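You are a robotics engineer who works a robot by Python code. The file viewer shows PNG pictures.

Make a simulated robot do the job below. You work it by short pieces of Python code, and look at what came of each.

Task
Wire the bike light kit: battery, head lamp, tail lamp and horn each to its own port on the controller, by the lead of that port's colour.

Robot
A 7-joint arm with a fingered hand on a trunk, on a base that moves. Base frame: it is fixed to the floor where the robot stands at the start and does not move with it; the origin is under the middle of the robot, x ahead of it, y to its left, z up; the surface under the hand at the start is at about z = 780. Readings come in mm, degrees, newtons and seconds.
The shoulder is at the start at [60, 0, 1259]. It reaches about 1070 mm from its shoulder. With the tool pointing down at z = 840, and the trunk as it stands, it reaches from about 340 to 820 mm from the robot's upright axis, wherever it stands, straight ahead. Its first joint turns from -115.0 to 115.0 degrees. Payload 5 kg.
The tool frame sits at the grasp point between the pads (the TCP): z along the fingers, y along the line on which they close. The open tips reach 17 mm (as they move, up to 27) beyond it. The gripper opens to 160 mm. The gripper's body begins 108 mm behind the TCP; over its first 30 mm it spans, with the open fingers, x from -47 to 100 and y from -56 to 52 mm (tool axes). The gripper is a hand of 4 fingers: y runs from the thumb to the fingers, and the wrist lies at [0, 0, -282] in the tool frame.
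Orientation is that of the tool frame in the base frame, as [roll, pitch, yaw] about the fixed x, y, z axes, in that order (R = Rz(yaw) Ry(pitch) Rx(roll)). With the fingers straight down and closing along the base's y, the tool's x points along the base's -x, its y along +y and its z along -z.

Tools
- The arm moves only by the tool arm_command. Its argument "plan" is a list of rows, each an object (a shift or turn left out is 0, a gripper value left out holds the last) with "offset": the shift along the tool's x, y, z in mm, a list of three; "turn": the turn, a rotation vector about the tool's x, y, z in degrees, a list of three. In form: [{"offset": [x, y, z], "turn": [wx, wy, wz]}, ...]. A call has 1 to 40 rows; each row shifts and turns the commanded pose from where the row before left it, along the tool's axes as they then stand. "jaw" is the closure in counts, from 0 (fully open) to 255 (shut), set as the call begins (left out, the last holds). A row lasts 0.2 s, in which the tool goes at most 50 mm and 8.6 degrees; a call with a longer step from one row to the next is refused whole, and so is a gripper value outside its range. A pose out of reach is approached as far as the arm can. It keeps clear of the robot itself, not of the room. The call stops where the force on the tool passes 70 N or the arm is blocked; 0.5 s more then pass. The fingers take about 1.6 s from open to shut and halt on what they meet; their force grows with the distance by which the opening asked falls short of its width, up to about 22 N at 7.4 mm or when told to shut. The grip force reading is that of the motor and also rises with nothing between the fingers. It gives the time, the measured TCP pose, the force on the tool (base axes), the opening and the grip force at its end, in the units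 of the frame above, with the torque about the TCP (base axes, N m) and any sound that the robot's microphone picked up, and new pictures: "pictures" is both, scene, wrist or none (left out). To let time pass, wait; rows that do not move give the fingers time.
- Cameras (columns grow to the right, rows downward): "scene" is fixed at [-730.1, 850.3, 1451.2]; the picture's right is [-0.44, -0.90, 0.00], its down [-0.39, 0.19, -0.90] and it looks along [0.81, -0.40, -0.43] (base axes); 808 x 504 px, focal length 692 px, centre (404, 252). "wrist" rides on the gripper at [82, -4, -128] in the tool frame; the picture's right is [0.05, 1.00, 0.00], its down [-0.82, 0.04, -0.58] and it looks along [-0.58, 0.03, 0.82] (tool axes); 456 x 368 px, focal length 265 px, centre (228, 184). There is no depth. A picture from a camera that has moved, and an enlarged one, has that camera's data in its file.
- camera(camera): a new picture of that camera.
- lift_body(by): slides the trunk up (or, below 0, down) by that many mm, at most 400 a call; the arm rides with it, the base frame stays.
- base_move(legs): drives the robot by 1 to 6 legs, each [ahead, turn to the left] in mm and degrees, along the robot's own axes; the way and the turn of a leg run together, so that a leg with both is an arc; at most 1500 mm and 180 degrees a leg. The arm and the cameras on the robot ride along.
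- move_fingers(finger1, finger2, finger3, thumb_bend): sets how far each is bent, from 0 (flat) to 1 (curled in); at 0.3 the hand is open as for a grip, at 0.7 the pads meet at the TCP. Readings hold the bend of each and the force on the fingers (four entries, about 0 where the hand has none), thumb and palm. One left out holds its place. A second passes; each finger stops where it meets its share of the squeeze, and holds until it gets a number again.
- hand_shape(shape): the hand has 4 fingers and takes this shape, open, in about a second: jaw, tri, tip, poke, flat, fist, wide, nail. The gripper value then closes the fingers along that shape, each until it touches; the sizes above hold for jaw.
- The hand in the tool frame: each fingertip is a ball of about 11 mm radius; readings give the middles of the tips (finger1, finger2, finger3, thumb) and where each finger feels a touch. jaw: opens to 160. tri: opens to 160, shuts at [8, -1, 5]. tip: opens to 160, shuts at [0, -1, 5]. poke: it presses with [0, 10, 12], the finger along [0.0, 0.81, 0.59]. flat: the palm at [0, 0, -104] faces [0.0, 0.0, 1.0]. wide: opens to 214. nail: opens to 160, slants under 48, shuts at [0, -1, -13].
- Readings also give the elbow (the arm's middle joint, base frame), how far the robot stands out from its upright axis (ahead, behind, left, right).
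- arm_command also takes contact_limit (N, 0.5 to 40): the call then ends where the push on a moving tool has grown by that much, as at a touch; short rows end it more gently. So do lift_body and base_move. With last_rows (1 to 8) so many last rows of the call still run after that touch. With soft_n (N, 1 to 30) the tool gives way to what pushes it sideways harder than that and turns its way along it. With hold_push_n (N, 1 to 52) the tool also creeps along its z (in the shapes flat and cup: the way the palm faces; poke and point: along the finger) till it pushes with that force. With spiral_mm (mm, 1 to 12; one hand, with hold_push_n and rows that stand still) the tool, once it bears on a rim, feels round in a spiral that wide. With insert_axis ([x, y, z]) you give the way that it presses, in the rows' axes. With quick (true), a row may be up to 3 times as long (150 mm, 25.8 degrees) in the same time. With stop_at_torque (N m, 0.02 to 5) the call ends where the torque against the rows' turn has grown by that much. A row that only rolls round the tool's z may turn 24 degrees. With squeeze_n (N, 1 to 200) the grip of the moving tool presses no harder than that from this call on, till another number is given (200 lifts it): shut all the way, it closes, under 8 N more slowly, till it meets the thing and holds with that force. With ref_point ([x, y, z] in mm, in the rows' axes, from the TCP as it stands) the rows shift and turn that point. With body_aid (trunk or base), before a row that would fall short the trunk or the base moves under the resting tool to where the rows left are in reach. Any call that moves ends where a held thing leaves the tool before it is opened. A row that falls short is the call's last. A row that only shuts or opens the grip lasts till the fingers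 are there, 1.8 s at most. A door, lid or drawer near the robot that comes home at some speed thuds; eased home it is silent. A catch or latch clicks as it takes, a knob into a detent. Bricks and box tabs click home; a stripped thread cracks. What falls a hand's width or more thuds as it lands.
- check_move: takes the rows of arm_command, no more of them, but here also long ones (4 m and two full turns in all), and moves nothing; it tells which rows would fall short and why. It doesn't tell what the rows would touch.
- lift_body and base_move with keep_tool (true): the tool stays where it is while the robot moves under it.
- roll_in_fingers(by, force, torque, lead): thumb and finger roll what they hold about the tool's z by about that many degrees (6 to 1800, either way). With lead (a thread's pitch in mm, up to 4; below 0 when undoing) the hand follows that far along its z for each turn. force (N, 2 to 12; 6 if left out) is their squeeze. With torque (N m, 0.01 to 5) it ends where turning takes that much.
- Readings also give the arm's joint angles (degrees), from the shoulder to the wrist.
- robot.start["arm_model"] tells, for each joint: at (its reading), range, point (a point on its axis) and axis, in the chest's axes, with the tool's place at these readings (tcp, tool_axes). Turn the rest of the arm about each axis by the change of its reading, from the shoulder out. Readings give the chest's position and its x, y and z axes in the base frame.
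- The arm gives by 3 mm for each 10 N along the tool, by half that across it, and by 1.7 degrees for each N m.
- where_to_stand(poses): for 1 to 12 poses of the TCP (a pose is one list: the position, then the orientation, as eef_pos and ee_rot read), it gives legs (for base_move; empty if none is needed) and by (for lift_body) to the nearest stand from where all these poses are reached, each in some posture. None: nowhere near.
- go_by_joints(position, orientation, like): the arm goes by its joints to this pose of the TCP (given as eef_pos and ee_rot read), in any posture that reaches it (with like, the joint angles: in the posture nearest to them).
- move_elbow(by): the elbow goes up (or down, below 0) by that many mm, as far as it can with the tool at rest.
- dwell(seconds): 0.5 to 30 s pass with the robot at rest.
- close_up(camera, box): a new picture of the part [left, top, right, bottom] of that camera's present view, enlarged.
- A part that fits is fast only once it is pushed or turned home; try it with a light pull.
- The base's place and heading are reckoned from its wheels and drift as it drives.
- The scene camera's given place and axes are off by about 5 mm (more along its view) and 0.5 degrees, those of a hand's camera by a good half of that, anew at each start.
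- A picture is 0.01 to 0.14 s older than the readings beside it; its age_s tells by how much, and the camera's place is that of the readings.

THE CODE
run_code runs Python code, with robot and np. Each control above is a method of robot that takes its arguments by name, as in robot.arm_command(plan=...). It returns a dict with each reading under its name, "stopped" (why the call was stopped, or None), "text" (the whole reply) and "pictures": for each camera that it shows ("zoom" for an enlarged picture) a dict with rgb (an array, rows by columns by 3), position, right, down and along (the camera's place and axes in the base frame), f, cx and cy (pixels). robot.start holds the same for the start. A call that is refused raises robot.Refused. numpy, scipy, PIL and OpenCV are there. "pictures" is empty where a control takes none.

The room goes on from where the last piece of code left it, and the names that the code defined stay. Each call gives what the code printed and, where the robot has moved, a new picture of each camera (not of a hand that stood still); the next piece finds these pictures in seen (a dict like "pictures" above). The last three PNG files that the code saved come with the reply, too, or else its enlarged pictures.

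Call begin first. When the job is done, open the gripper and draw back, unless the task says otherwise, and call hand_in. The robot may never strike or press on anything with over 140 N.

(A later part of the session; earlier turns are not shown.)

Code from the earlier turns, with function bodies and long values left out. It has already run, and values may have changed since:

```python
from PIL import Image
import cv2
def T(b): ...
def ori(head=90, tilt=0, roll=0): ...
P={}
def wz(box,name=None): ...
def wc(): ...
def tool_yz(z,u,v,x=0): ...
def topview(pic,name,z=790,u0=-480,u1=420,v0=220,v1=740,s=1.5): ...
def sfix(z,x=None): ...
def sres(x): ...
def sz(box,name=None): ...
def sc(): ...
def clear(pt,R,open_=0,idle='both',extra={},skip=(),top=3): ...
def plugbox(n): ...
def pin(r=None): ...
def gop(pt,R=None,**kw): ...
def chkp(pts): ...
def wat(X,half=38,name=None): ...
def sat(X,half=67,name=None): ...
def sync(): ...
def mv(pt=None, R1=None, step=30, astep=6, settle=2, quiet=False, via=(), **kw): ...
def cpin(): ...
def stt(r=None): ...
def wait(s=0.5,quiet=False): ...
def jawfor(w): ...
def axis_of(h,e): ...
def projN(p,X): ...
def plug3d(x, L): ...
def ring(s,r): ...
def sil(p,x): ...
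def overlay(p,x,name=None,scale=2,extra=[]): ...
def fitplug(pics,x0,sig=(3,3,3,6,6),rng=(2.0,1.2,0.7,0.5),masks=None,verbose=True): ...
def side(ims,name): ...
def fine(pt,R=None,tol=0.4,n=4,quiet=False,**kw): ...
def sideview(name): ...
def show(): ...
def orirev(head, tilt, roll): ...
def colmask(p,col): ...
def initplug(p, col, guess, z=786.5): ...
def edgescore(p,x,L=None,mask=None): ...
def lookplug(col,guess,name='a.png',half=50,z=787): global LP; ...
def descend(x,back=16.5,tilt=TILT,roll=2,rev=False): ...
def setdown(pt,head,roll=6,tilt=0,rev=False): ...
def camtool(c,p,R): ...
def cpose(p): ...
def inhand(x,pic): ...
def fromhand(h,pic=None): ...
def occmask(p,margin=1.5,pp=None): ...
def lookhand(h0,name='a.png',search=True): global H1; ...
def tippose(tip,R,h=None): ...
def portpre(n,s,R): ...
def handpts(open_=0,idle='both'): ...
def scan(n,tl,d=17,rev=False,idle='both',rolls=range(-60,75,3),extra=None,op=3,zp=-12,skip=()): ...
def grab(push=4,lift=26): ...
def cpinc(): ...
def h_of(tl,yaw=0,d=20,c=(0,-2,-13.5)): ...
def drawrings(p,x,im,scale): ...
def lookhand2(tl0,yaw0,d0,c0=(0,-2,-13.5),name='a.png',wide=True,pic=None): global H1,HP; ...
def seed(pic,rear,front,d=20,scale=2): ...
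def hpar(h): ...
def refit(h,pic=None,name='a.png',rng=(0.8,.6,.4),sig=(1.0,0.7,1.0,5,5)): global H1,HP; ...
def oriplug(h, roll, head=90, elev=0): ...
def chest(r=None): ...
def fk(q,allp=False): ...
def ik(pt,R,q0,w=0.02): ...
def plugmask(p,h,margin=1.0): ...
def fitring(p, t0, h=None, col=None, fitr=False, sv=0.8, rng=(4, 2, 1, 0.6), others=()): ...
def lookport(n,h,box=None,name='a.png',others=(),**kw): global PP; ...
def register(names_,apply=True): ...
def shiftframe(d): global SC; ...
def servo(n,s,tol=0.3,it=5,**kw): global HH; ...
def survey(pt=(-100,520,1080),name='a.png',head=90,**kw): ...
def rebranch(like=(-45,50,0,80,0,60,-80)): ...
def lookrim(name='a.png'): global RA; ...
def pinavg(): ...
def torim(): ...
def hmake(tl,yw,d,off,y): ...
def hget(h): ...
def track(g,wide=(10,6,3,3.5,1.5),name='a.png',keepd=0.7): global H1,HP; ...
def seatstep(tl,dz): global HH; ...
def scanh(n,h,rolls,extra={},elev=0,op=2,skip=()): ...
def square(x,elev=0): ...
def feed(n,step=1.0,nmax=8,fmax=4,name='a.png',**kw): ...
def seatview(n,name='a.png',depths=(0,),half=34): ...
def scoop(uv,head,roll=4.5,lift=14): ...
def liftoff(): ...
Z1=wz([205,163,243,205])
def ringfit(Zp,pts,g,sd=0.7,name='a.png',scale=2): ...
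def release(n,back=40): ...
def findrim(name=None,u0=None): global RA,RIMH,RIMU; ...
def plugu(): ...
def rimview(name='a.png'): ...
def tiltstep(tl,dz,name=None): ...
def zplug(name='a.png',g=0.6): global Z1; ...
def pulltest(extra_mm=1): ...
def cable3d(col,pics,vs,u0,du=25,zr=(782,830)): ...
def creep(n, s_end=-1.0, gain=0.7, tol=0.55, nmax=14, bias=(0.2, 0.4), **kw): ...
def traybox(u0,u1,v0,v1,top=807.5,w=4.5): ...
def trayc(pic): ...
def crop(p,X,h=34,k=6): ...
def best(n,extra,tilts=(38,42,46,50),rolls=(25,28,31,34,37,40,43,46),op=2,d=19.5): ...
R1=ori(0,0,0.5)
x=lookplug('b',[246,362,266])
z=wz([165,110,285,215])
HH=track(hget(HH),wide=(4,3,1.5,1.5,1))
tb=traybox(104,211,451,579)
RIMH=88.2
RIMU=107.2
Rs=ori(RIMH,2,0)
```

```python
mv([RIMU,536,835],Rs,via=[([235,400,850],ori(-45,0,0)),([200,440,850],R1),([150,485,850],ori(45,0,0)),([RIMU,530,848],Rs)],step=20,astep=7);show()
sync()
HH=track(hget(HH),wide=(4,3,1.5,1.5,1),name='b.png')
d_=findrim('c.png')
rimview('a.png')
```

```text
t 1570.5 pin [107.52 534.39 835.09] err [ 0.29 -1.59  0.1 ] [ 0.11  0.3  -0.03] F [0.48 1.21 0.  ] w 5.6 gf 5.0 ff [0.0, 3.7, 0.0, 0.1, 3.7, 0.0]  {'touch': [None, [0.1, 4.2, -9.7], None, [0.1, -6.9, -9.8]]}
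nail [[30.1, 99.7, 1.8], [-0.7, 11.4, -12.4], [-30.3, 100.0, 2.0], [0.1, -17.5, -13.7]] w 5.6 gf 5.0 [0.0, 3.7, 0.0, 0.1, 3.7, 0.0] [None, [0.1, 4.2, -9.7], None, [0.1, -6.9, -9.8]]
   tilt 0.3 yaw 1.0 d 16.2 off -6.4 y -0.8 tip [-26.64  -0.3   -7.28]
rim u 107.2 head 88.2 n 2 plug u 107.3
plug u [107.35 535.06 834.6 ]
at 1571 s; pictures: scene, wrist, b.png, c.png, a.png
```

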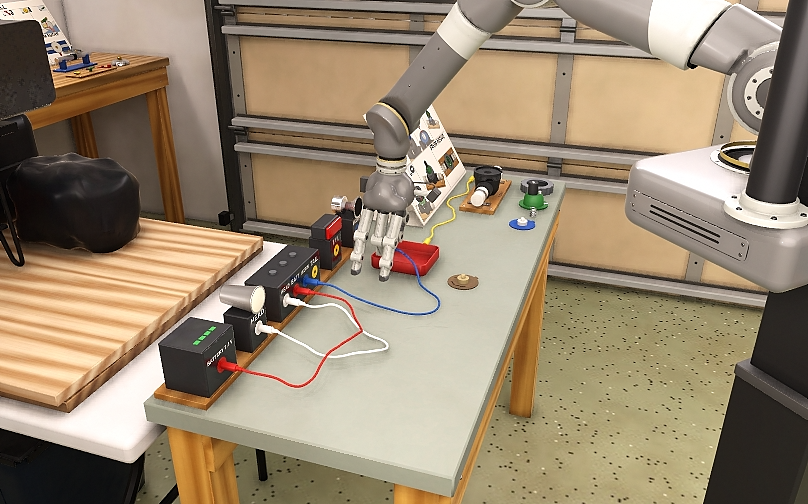

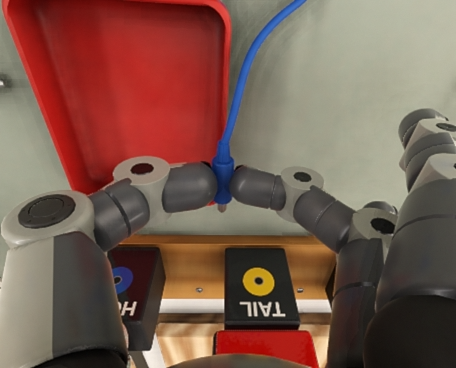

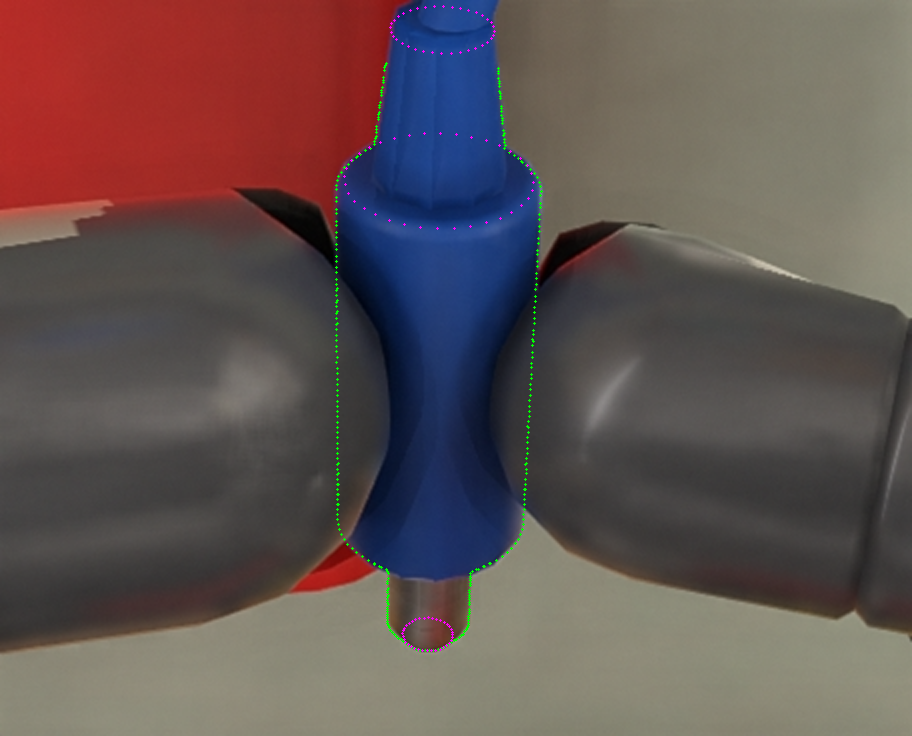

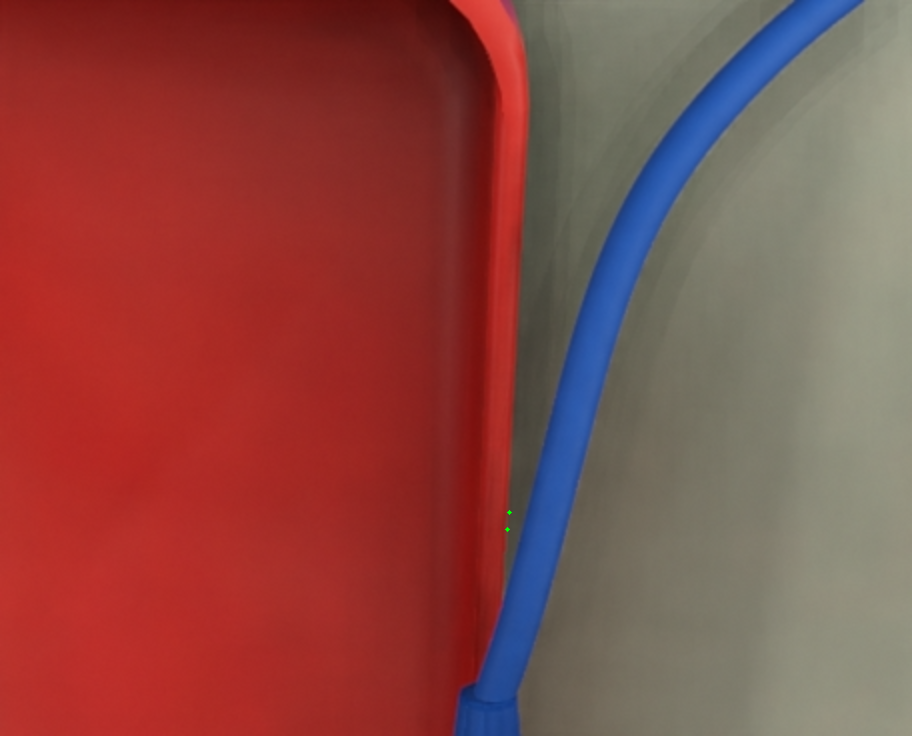

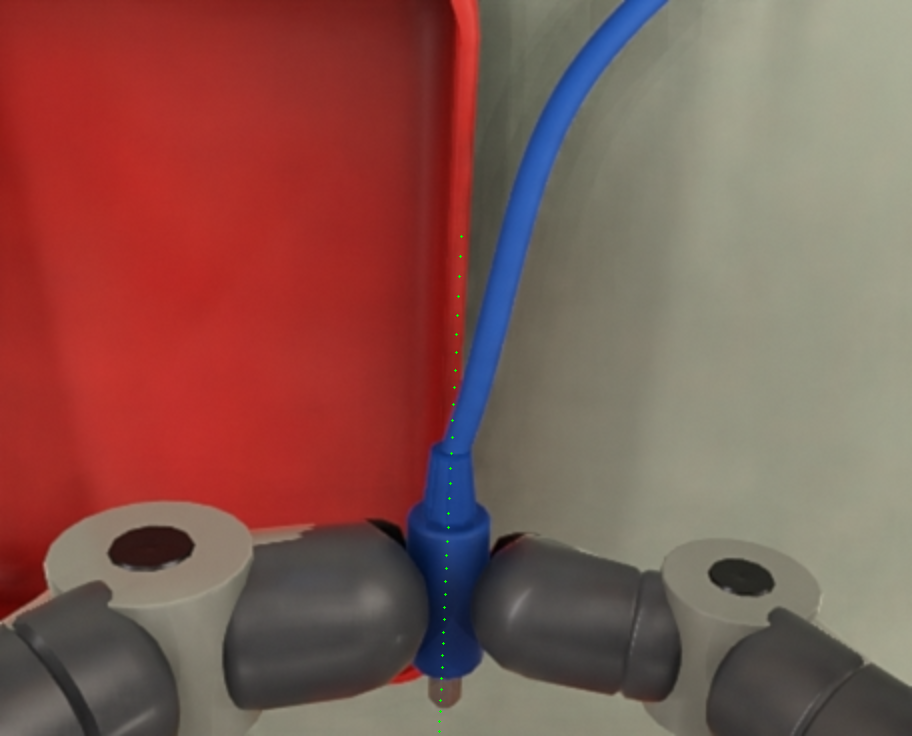

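```python
mv(cpin()+[0,0,-13],step=3,quiet=True);rimview('b.png')
r=mv(cpin()+[0,0,-14],step=1,contact_limit=2.5,settle=0);show()
rimview()
```

```text
plug u [104.16 535.1  821.85]
t 1575.1 pin [105.76 534.58 813.08] err [0. 0. 0.] [0. 0. 0.] F [-0.42 -0.    1.1 ] w 5.6 gf 5.2 ff [0.0, 4.0, 0.0, 0.0, 4.7, 0.0] STOP: stopped in row 11: the force on the tool changed by as much as was asked; the commanded pose now lies on the row's line, as far along as the tool got {'touch': [None, [0.3, 4.3, -10.0], None, [0.3, -7.1, -10.1]]}
nail [[30.1, 99.7, 1.8], [-0.7, 11.4, -12.4], [-30.3, 100.0, 2.0], [0.1, -17.5, -13.7]] w 5.6 gf 5.2 [0.0, 4.0, 0.0, 0.0, 4.7, 0.0] [None, [0.3, 4.3, -10.0], None, [0.3, -7.1, -10.1]]
plug u [106.52 533.88 813.67]
at 1575 s; pictures: scene, wrist, b.png, a.png
```

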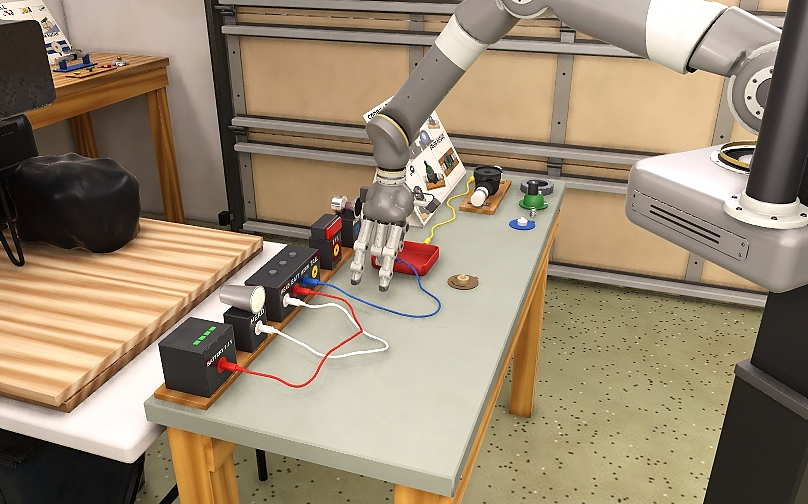

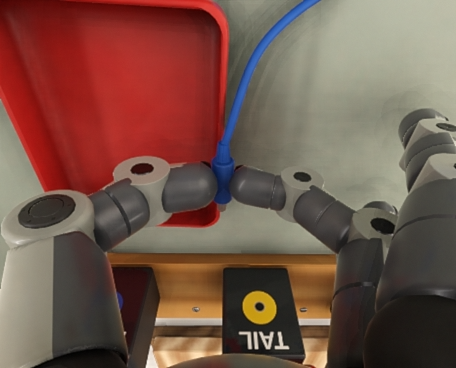

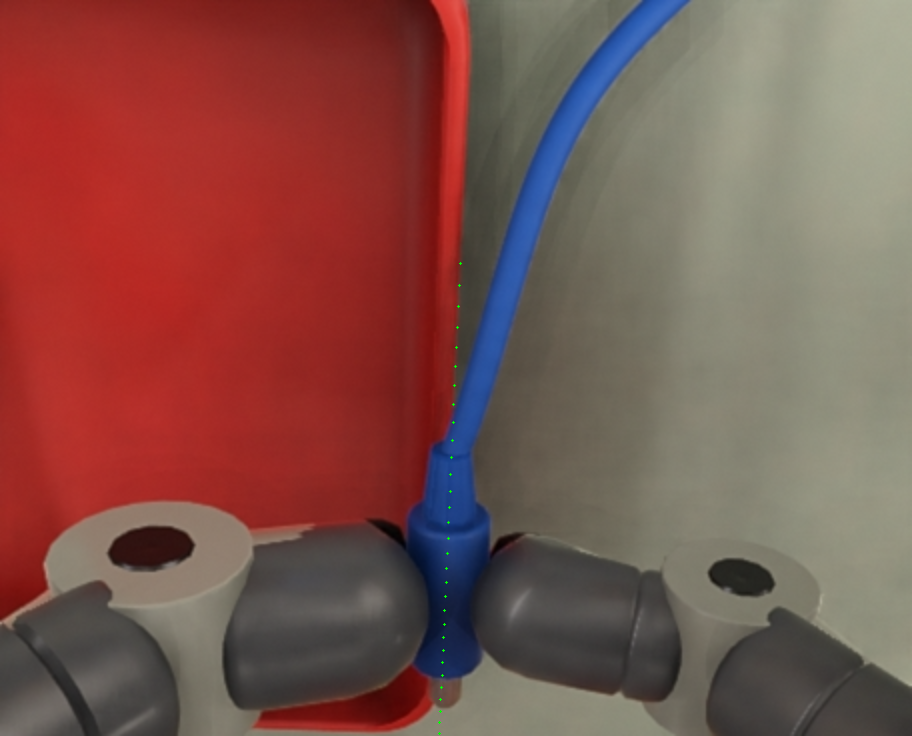

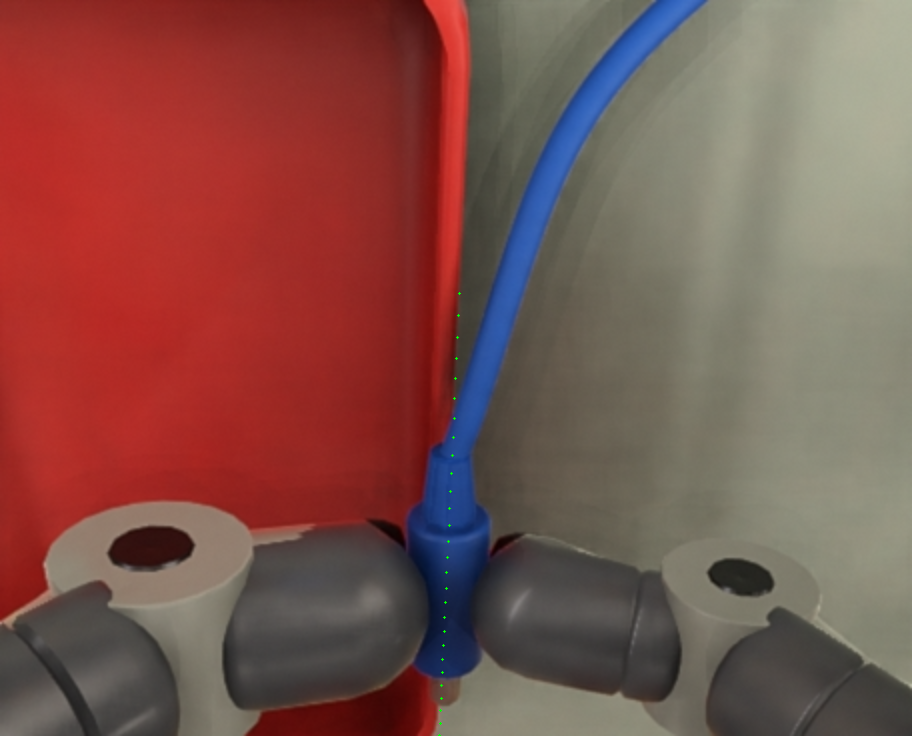

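```python
mv(cpin()+[0,0,3],step=1.5,quiet=True)
mv(cpin()+[2.2,0,0],step=1.1,quiet=True)
r=mv(cpin()+[0,0,-7],step=1,contact_limit=2.5,settle=0);show()
rimview()
```

```text
t 1578.5 pin [108.38 534.53 813.28] err [0. 0. 0.] [0. 0. 0.] F [-0.35  0.07  1.3 ] w 5.8 gf 5.1 ff [0.1, 4.2, 0.1, 0.0, 4.6, 0.0] STOP: stopped in row 6: the force on the tool changed by as much as was asked; the commanded pose now lies on the row's line, as far along as the tool got {'touch': [None, [1.1, 3.5, -10.1], None, [0.4, -7.2, -9.8]]}
nail [[30.1, 99.7, 1.8], [-0.7, 11.4, -12.4], [-30.3, 100.0, 2.0], [0.1, -17.5, -13.7]] w 5.8 gf 5.1 [0.1, 4.2, 0.1, 0.0, 4.6, 0.0] [None, [1.1, 3.5, -10.1], None, [0.4, -7.2, -9.8]]
plug u [107.98 534.76 814.1 ]
at 1579 s; pictures: scene, wrist, a.png
```

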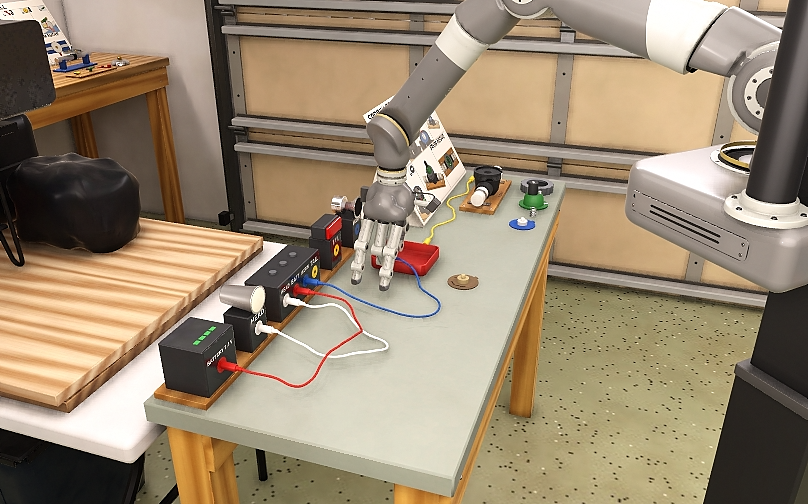

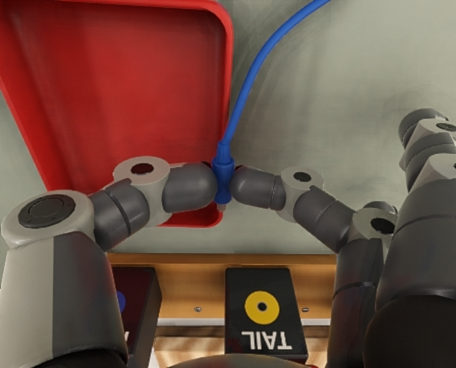

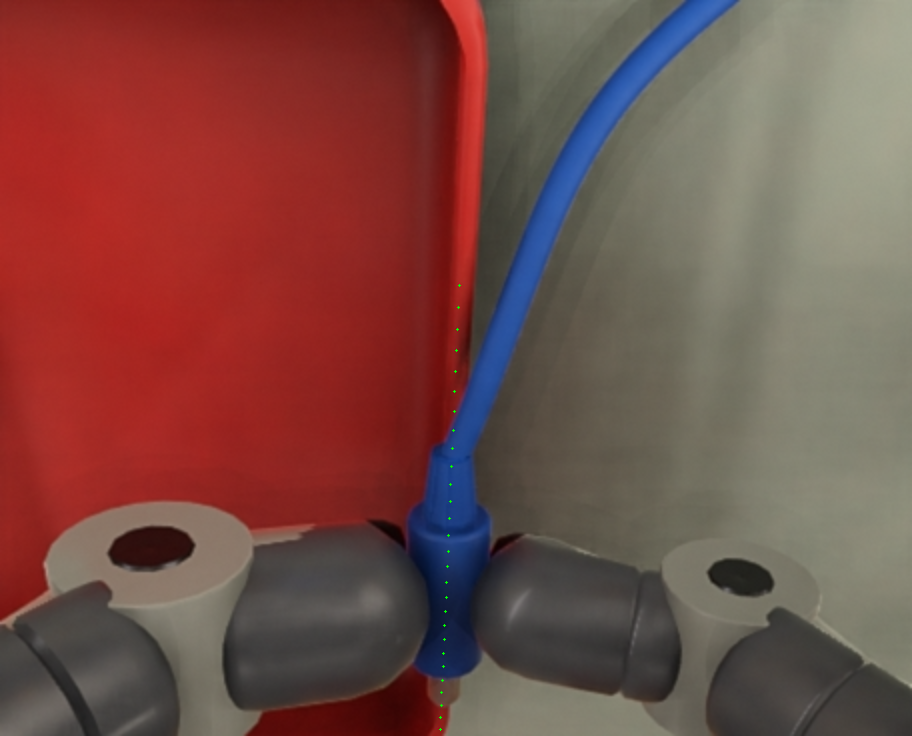

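```python
PIN=np.array([-0.5,-1.5,-13.5]);RH=RIMH
mv(squeeze_n=2)
tiltstep(12,-2.6);tiltstep(22,-1.2);tiltstep(31,-0.7);tiltstep(39,-0.6,'a.png')
```

```text
t 1579.6 pin [108.58 534.78 820.  ] err [0.14 0.   0.2 ] [0. 0. 0.] F [-0.08  0.49  1.4 ] w 6.3 gf 2.3 ff [0.0, 2.4, 0.1, 0.0, 3.1, 0.0]  {'touch': [None, [0.7, 4.0, -8.9], None, [0.8, -7.1, -9.9]]}
tl 12 F [0.76 0.32 3.08] w 6.9 pin [108.04 533.75 819.69] cmd [108.43 534.78 817.2 ] touch [None, [0.3, 4.2, -10.7], None, [0.6, -7.2, -11.2]]
tl 22 F [ 0.21 -0.71  5.99] w 7.4 pin [107.63 534.31 818.4 ] cmd [108.43 534.78 816.  ] touch [None, [0.5, 3.7, -9.7], None, [1.4, -7.1, -11.8]]
tl 31 F [ 0.3  -1.09  5.81] w 7.5 pin [107.87 534.26 817.7 ] cmd [108.43 534.78 815.3 ] touch [None, [1.1, 5.8, -11.1], None, [2.1, -7.1, -11.7]]
tl 39 F [-0.25 -0.76  4.23] w 7.4 pin [108.56 534.35 817.93] cmd [108.43 534.78 814.7 ] touch [None, [1.1, 5.1, -10.5], None, [1.2, -7.0, -11.7]]
at 1587 s; pictures: scene, wrist, a.png
```

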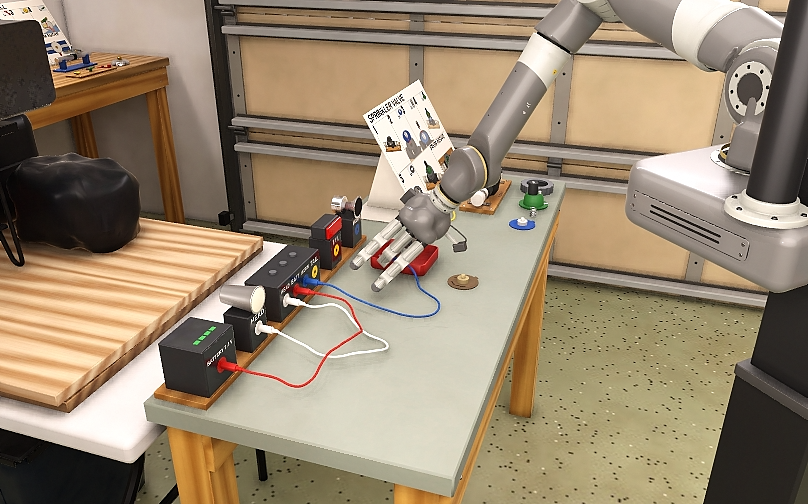

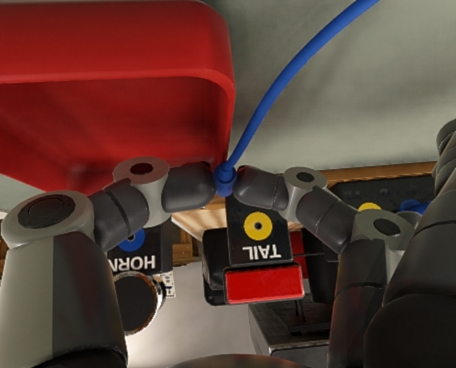

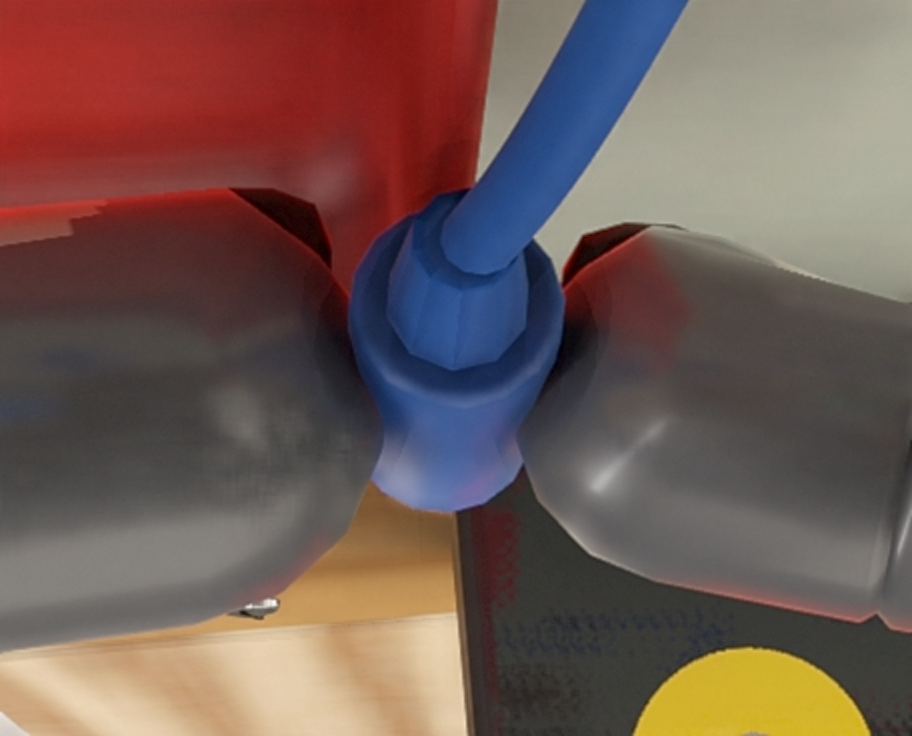

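```python
for tl in (44,48): print(tl,clear([108,534.5,815],ori(RH,tl,7),2,'both',skip=('tray',),top=3))
tiltstep(44,-1.1,'b.png')
tiltstep(47.5,-0.6,'a.png')
z=sat([110,400,810],60);Image.fromarray(z['rgb']).save('c.png')
```

```text
44 [(11.7, 'table', 'f1'), (18.7, 'disck', 'cam'), (30.7, 'table', 'th')]
48 [(7.9, 'disck', 'cam'), (10.5, 'table', 'f1'), (23.9, 'disc', 'cam')]
tl 44 F [ 0.09 -0.25  5.2 ] w 7.5 pin [107.68 534.7  815.52] cmd [108.43 534.78 813.6 ] touch [None, [0.4, 5.6, -11.1], None, [0.8, -7.2, -12.8]]
tl 47.5 F [-0.13 -0.04  4.11] w 7.4 pin [107.85 533.4  816.67] cmd [108.43 534.78 813.  ] touch [None, [0.2, 4.9, -10.6], None, [2.1, -7.1, -12.6]]
at 1589 s; pictures: scene, wrist, b.png, a.png, c.png
```

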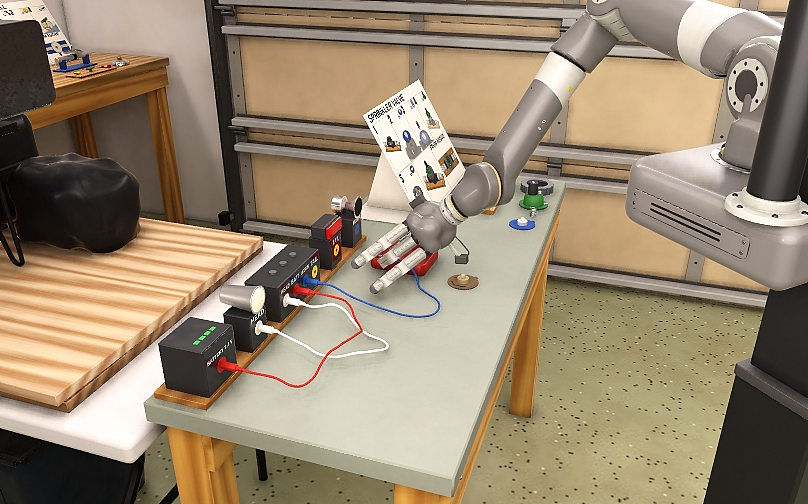

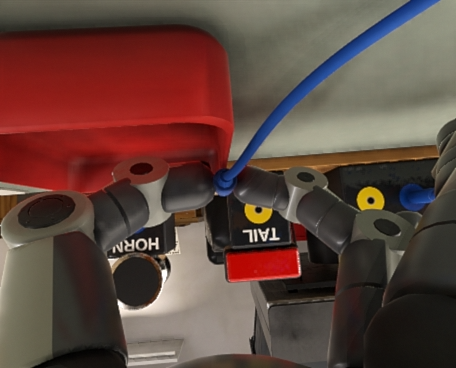

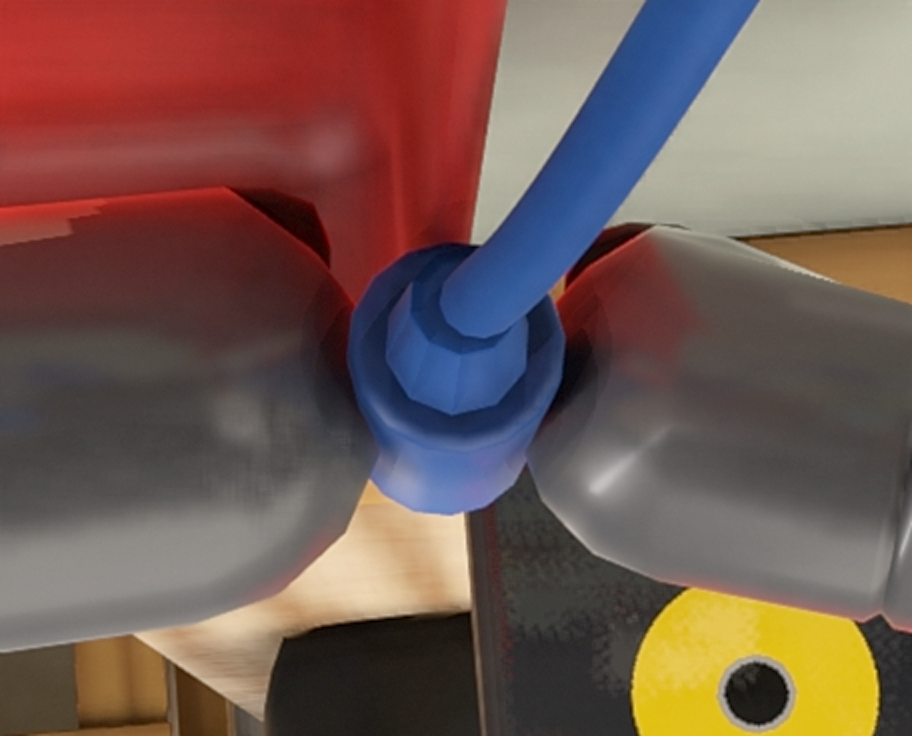

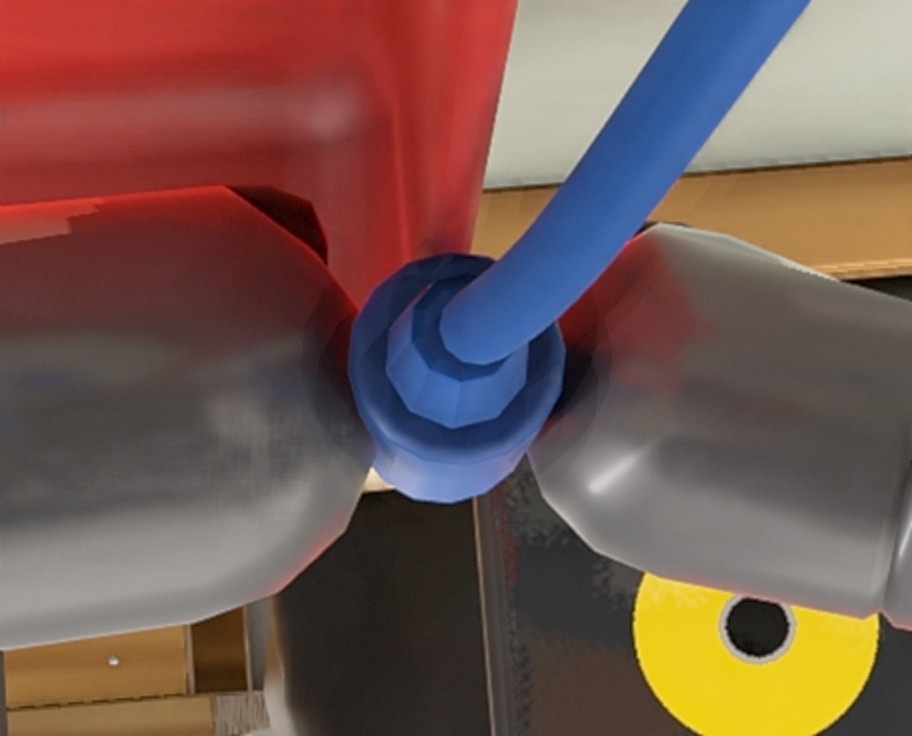

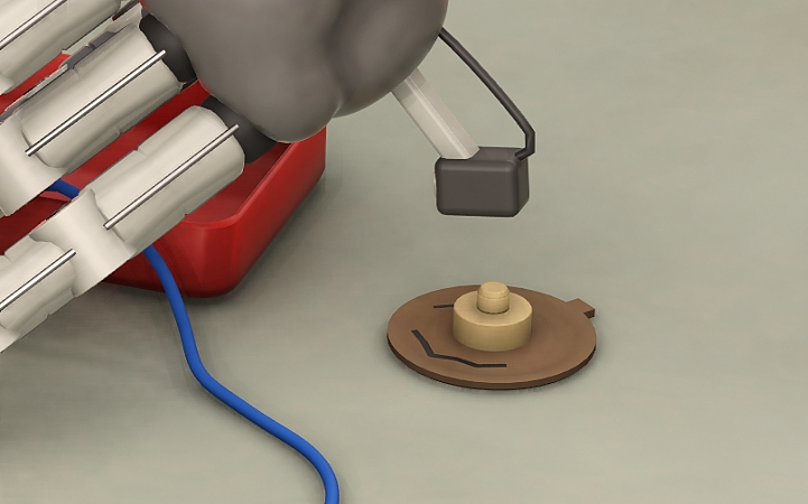

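```python
tiltstep(47.5,-0.6)
liftoff()
mv(cpin()+[30,0,30])
HH=track([46,0,17,-1,0.5],wide=(4,3,0.5,1.5,1),keepd=0.4,name='b.png')
zplug('a.png');show()
z=sat(pin(),45);Image.fromarray(z['rgb']).save('c.png')
```

```text
tl 47.5 F [ 0.66 -0.37  4.27] w 7.4 pin [107.65 533.47 816.6 ] cmd [108.43 534.78 812.4 ] touch [None, [0.0, 5.5, -11.1], None, [0.6, -6.1, -13.3]]
nail [[29.6, 107.2, -1.5], [0.1, 12.9, -11.6], [-29.3, 108.0, -1.8], [0.1, -17.5, -13.7]] w 6.5 gf 3.1 [0.1, 4.2, 0.0, 0.1, 4.2, 0.0] [None, [1.1, 5.5, -11.0], None, [1.7, -7.6, -12.5]]
nail [[30.2, 110.1, -4.6], [0.1, 12.9, -11.6], [-29.8, 110.2, -3.9], [0.1, -17.5, -13.7]] w 6.5 gf 3.2 [0.0, 4.0, 0.1, 0.0, 4.2, 0.0] [None, [1.1, 5.2, -10.9], None, [1.2, -7.1, -12.5]]
nail [[30.4, 103.0, 0.2], [0.1, 12.9, -11.6], [-30.5, 103.6, 0.4], [0.1, -17.5, -13.7]] w 6.4 gf 3.7 [0.0, 4.5, 0.0, 0.0, 4.7, 0.1] [None, [1.2, 5.1, -10.8], None, [1.1, -7.3, -12.2]]
nail [[30.0, 94.8, 5.1], [0.1, 12.1, -11.6], [-30.3, 94.7, 4.0], [0.1, -17.5, -13.7]] w 6.4 gf 10.1 [0.0, 8.7, 0.0, 0.0, 8.8, 0.0] [None, [1.1, 4.7, -11.2], None, [1.0, -6.6, -13.0]]
t 1596.1 pin [138.62 534.95 862.42] err [0.2  0.19 0.04] [ 0.14 -0.16  0.09] F [-0.57  0.28  0.1 ] w 5.8 gf 9.6 ff [0.0, 9.1, 0.1, 0.1, 9.2, 0.1]  {'touch': [None, [0.8, 4.6, -10.8], None, [0.6, -7.2, -11.8]]}
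   tilt 45.4 yaw -2.6 d 17.7 off -0.9 y 0.2 tip [-19.41  -1.06   6.22]
nail [[30.0, 94.8, 5.1], [-0.1, 12.5, -10.6], [-29.9, 94.9, 3.7], [0.1, -17.5, -13.7]] w 5.8 gf 9.6 [0.0, 9.1, 0.1, 0.1, 9.2, 0.1] [None, [0.8, 4.6, -10.8], None, [0.6, -7.2, -11.8]]
at 1596 s; pictures: scene, wrist, b.png, a.png, c.png
```

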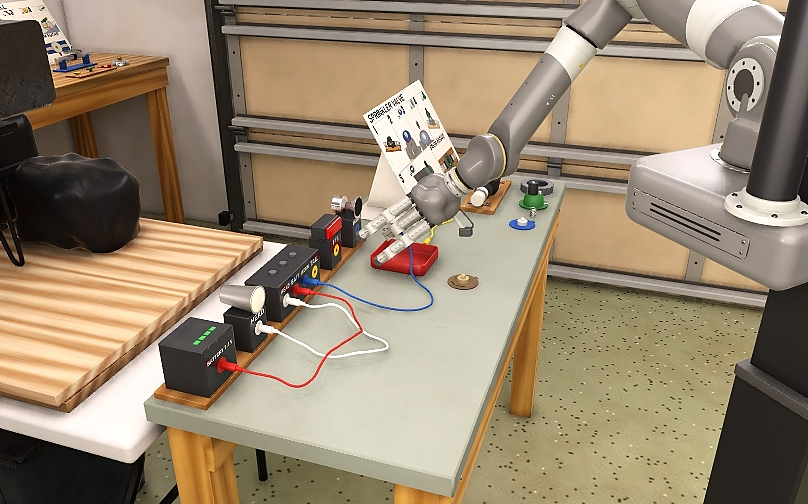

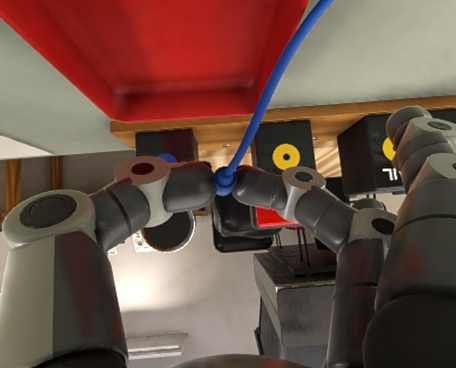

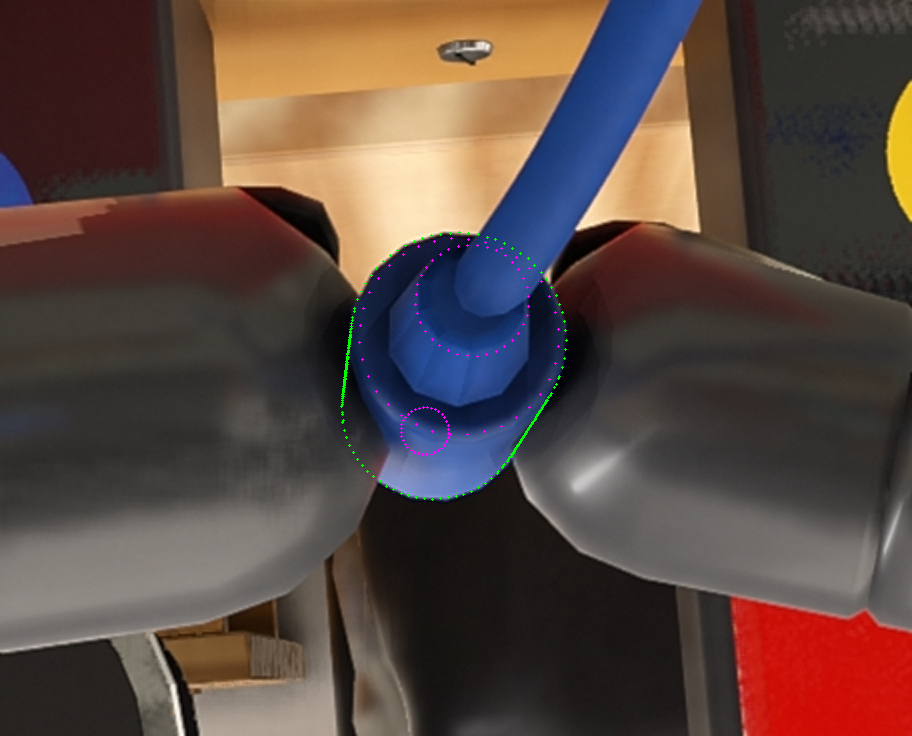

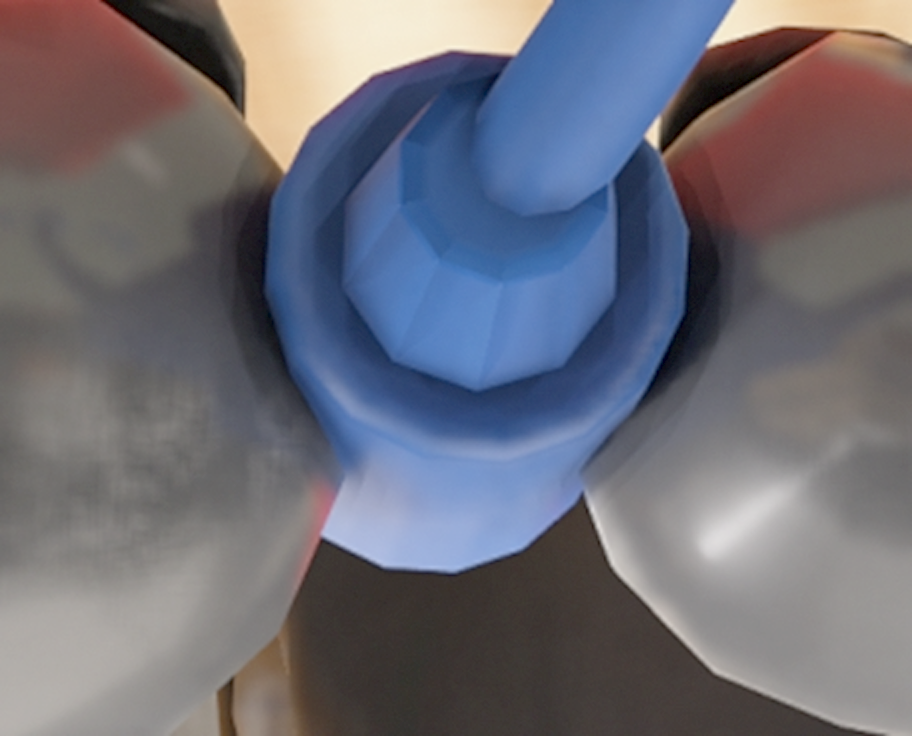

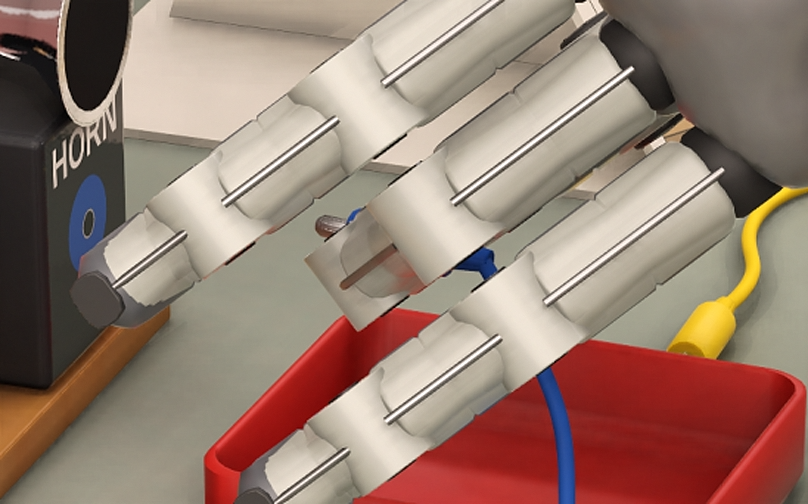

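```python
pts={(-35.8,2.95):[(402,140),(402,203),(441,258),(502,282),(566,264),(607,215),(447,88)],
(-26,4.1):[(346,200),(343,284),(393,362),(479,391),(565,366),(616,295)],
(-25,6.1):[(266,285),(271,200),(308,130),(370,75),(450,51),(660,155),(689,232),(684,315)],
(-0.6,6.1):[(323,538),(385,568),(452,573),(520,552),(575,505)]}
H2=ringfit(Z1,pts,hget(HH),sd=0.7)
im=cv2.resize(z['rgb'],None,fx=1.5,fy=1.5,interpolation=cv2.INTER_CUBIC)
x=fromhand(H2,Z1)
for s_,r_ in[(9.5,1.7),(8,2.75),(0,6),(-26,6),(-36.5,2.9)]:
    for a in projN(z,plug3d(x,ring(s_,r_)[::2]))*1.5:cv2.circle(im,(int(a[0]),int(a[1])),1,(0,255,0),-1)
for a in projN(z,plug3d(np.array([*T(P['db']),90,0.]),ring(0,12.69)[::2]))*1.5:cv2.circle(im,(int(a[0]),int(a[1])),1,(255,255,0),-1)
Image.fromarray(im).save('b.png')
scanh('db',H2,[37,39,41,43,45],extra=tb,skip=('tray',))
```

```text
tilt 44.9 yaw -2.6 d 17.2 off -0.9 y 0.2 tip [-19.22  -1.01   5.65] res [-0.04 -0.08 -0.1  -0.05 -0.1  -0.1  -0.17  0.   -0.    0.1   0.06  0.07 -0.02  0.11  0.1   0.02  0.05 -0.02 -0.03  0.05  0.08 -0.04 -0.04 -0.03
  0.01  0.04]
37 [(-3.5, 'tail', 'f3'), (5.0, 'hornb', 'th'), (5.9, 'board', 'th'), (6.4, 'hornb', 'f2')]
39 [(-0.7, 'tail', 'f3'), (4.9, 'board', 'th'), (5.0, 'hornb', 'th'), (6.3, 'horn1', 'f3')]
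41 [(2.5, 'tail', 'f3'), (3.9, 'board', 'th'), (5.0, 'hornb', 'th'), (5.3, 'horn1', 'f3')]
43 [(3.1, 'board', 'th'), (4.3, 'horn2', 'f3'), (4.5, 'horn1', 'f3'), (5.0, 'hornb', 'th')]
45 [(2.3, 'board', 'th'), (3.2, 'horn2', 'f3'), (3.6, 'horn1', 'f3'), (5.0, 'hornb', 'th')]
at 1596 s; pictures: a.png, b.png
```

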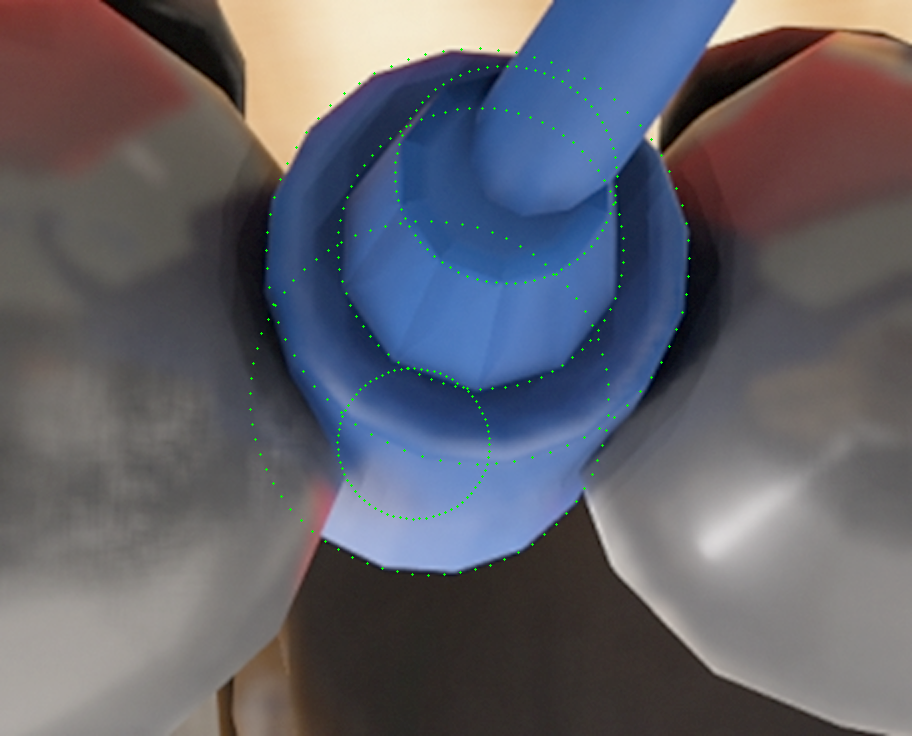

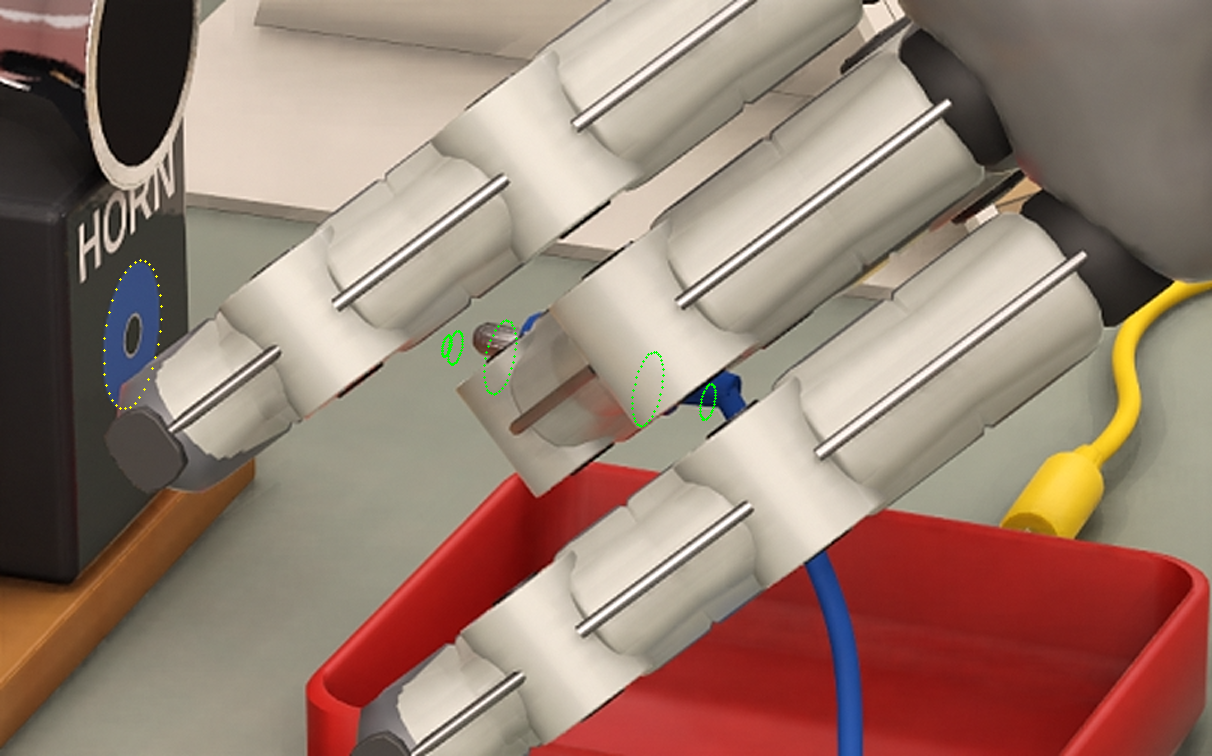

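```python
HH=H2
tb=traybox(103,213,450,580)
RI=oriplug(HH,42.5)
for s_,dz in [(60,25),(45,12),(45,6),(30,6),(22,3),(22,0),(15,0),(8,0),(0,0),(-9.5,0)]:
    print(s_,dz,clear(portpre('db',s_,RI)+[0,0,dz],RI,2,'both',extra=tb,skip=('tray',),top=4))
pre=portpre('db',45,RI)+[0,0,12]
r=chkp([(pre+[-10,-15,25],RI),(pre,RI),(portpre('db',-12,RI),RI)])
```

```text
60 25 [(25.7, 'tr', 'th'), (38.6, 'tb', 'th'), (43.0, 'table', 'th'), (56.6, 'tr', 'f2')]
45 12 [(15.0, 'tr', 'th'), (20.5, 'tb', 'th'), (30.0, 'table', 'th'), (42.9, 'tf', 'cam')]
45 6 [(10.1, 'tr', 'th'), (16.2, 'tb', 'th'), (24.0, 'table', 'th'), (38.1, 'tf', 'cam')]
30 6 [(10.1, 'tr', 'th'), (10.2, 'tb', 'th'), (24.0, 'table', 'th'), (30.4, 'tf', 'cam')]
22 3 [(7.6, 'tb', 'th'), (7.6, 'tr', 'th'), (21.0, 'table', 'th'), (24.9, 'tf', 'cam')]
22 0 [(5.2, 'tb', 'th'), (5.2, 'tr', 'th'), (18.0, 'table', 'th'), (22.1, 'tf', 'cam')]
15 0 [(6.9, 'tb', 'th'), (6.9, 'tr', 'th'), (18.0, 'table', 'th'), (20.5, 'tf', 'cam')]
8 0 [(10.6, 'tb', 'th'), (10.6, 'tr', 'th'), (18.0, 'table', 'th'), (18.2, 'tail', 'f3')]
0 0 [(14.9, 'horn1', 'f3'), (15.4, 'horn2', 'f3'), (15.5, 'tail', 'f3'), (16.4, 'tb', 'th')]
-9.5 0 [(8.5, 'horn2', 'f3'), (9.3, 'horn1', 'f3'), (10.4, 'horn3', 'f3'), (12.5, 'horn0', 'f3')]
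4 every row is in reach
at 1596 s; pictures: scene, wrist
```

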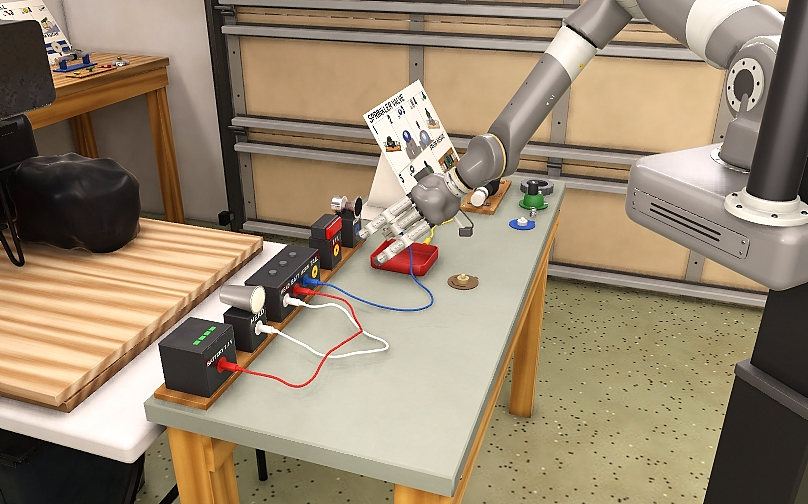

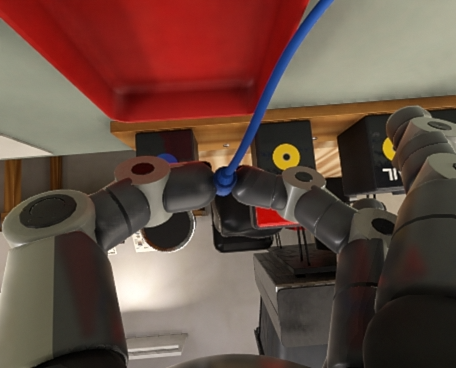

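```python
def clp(pt,R,op=2,idle='both',**kw): return clear(np.array(pt,float)-T(R@PIN),R,op,idle,**kw)
for s_,dz in [(60,25),(45,12),(45,6),(30,6),(22,5),(22,0),(15,3),(15,0),(8,2),(8,0),(0,0),(-9.5,0)]:
    print(s_,dz,clp(portpre('db',s_,RI)+[0,0,dz],RI,extra=tb,skip=('tray',),top=4))
```

```text
60 25 [(16.2, 'tr', 'th'), (25.7, 'tb', 'th'), (37.0, 'table', 'th'), (51.1, 'tf', 'cam')]
45 12 [(5.4, 'tr', 'th'), (7.9, 'tb', 'th'), (24.0, 'table', 'th'), (32.0, 'tf', 'cam')]
45 6 [(0.5, 'tr', 'th'), (3.4, 'tb', 'th'), (18.0, 'table', 'th'), (26.9, 'tf', 'cam')]
30 6 [(0.6, 'tb', 'th'), (0.6, 'tr', 'th'), (18.0, 'table', 'th'), (20.4, 'tf', 'cam')]
22 5 [(2.8, 'tb', 'th'), (2.8, 'tr', 'th'), (15.2, 'tail', 'f3'), (17.0, 'table', 'th')]
22 0 [(0.1, 'tb', 'th'), (0.1, 'tr', 'th'), (12.0, 'table', 'th'), (12.9, 'tf', 'cam')]
15 3 [(6.9, 'tb', 'th'), (6.9, 'tr', 'th'), (9.8, 'tail', 'f3'), (15.0, 'table', 'th')]
15 0 [(5.9, 'tb', 'th'), (5.9, 'tr', 'th'), (8.5, 'tail', 'f3'), (12.0, 'table', 'th')]
8 2 [(6.5, 'tail', 'f3'), (12.7, 'tb', 'th'), (12.7, 'tr', 'th'), (14.0, 'table', 'th')]
8 0 [(5.5, 'tail', 'f3'), (12.0, 'table', 'th'), (12.3, 'tb', 'th'), (12.3, 'tr', 'th')]
0 0 [(4.9, 'tail', 'f3'), (11.0, 'horn1', 'f3'), (11.4, 'board', 'th'), (12.0, 'horn2', 'f3')]
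-9.5 0 [(3.3, 'board', 'th'), (4.7, 'horn2', 'f3'), (4.8, 'horn1', 'f3'), (4.9, 'tail', 'f3')]
at 1596 s; pictures: none, as the robot has not moved
```

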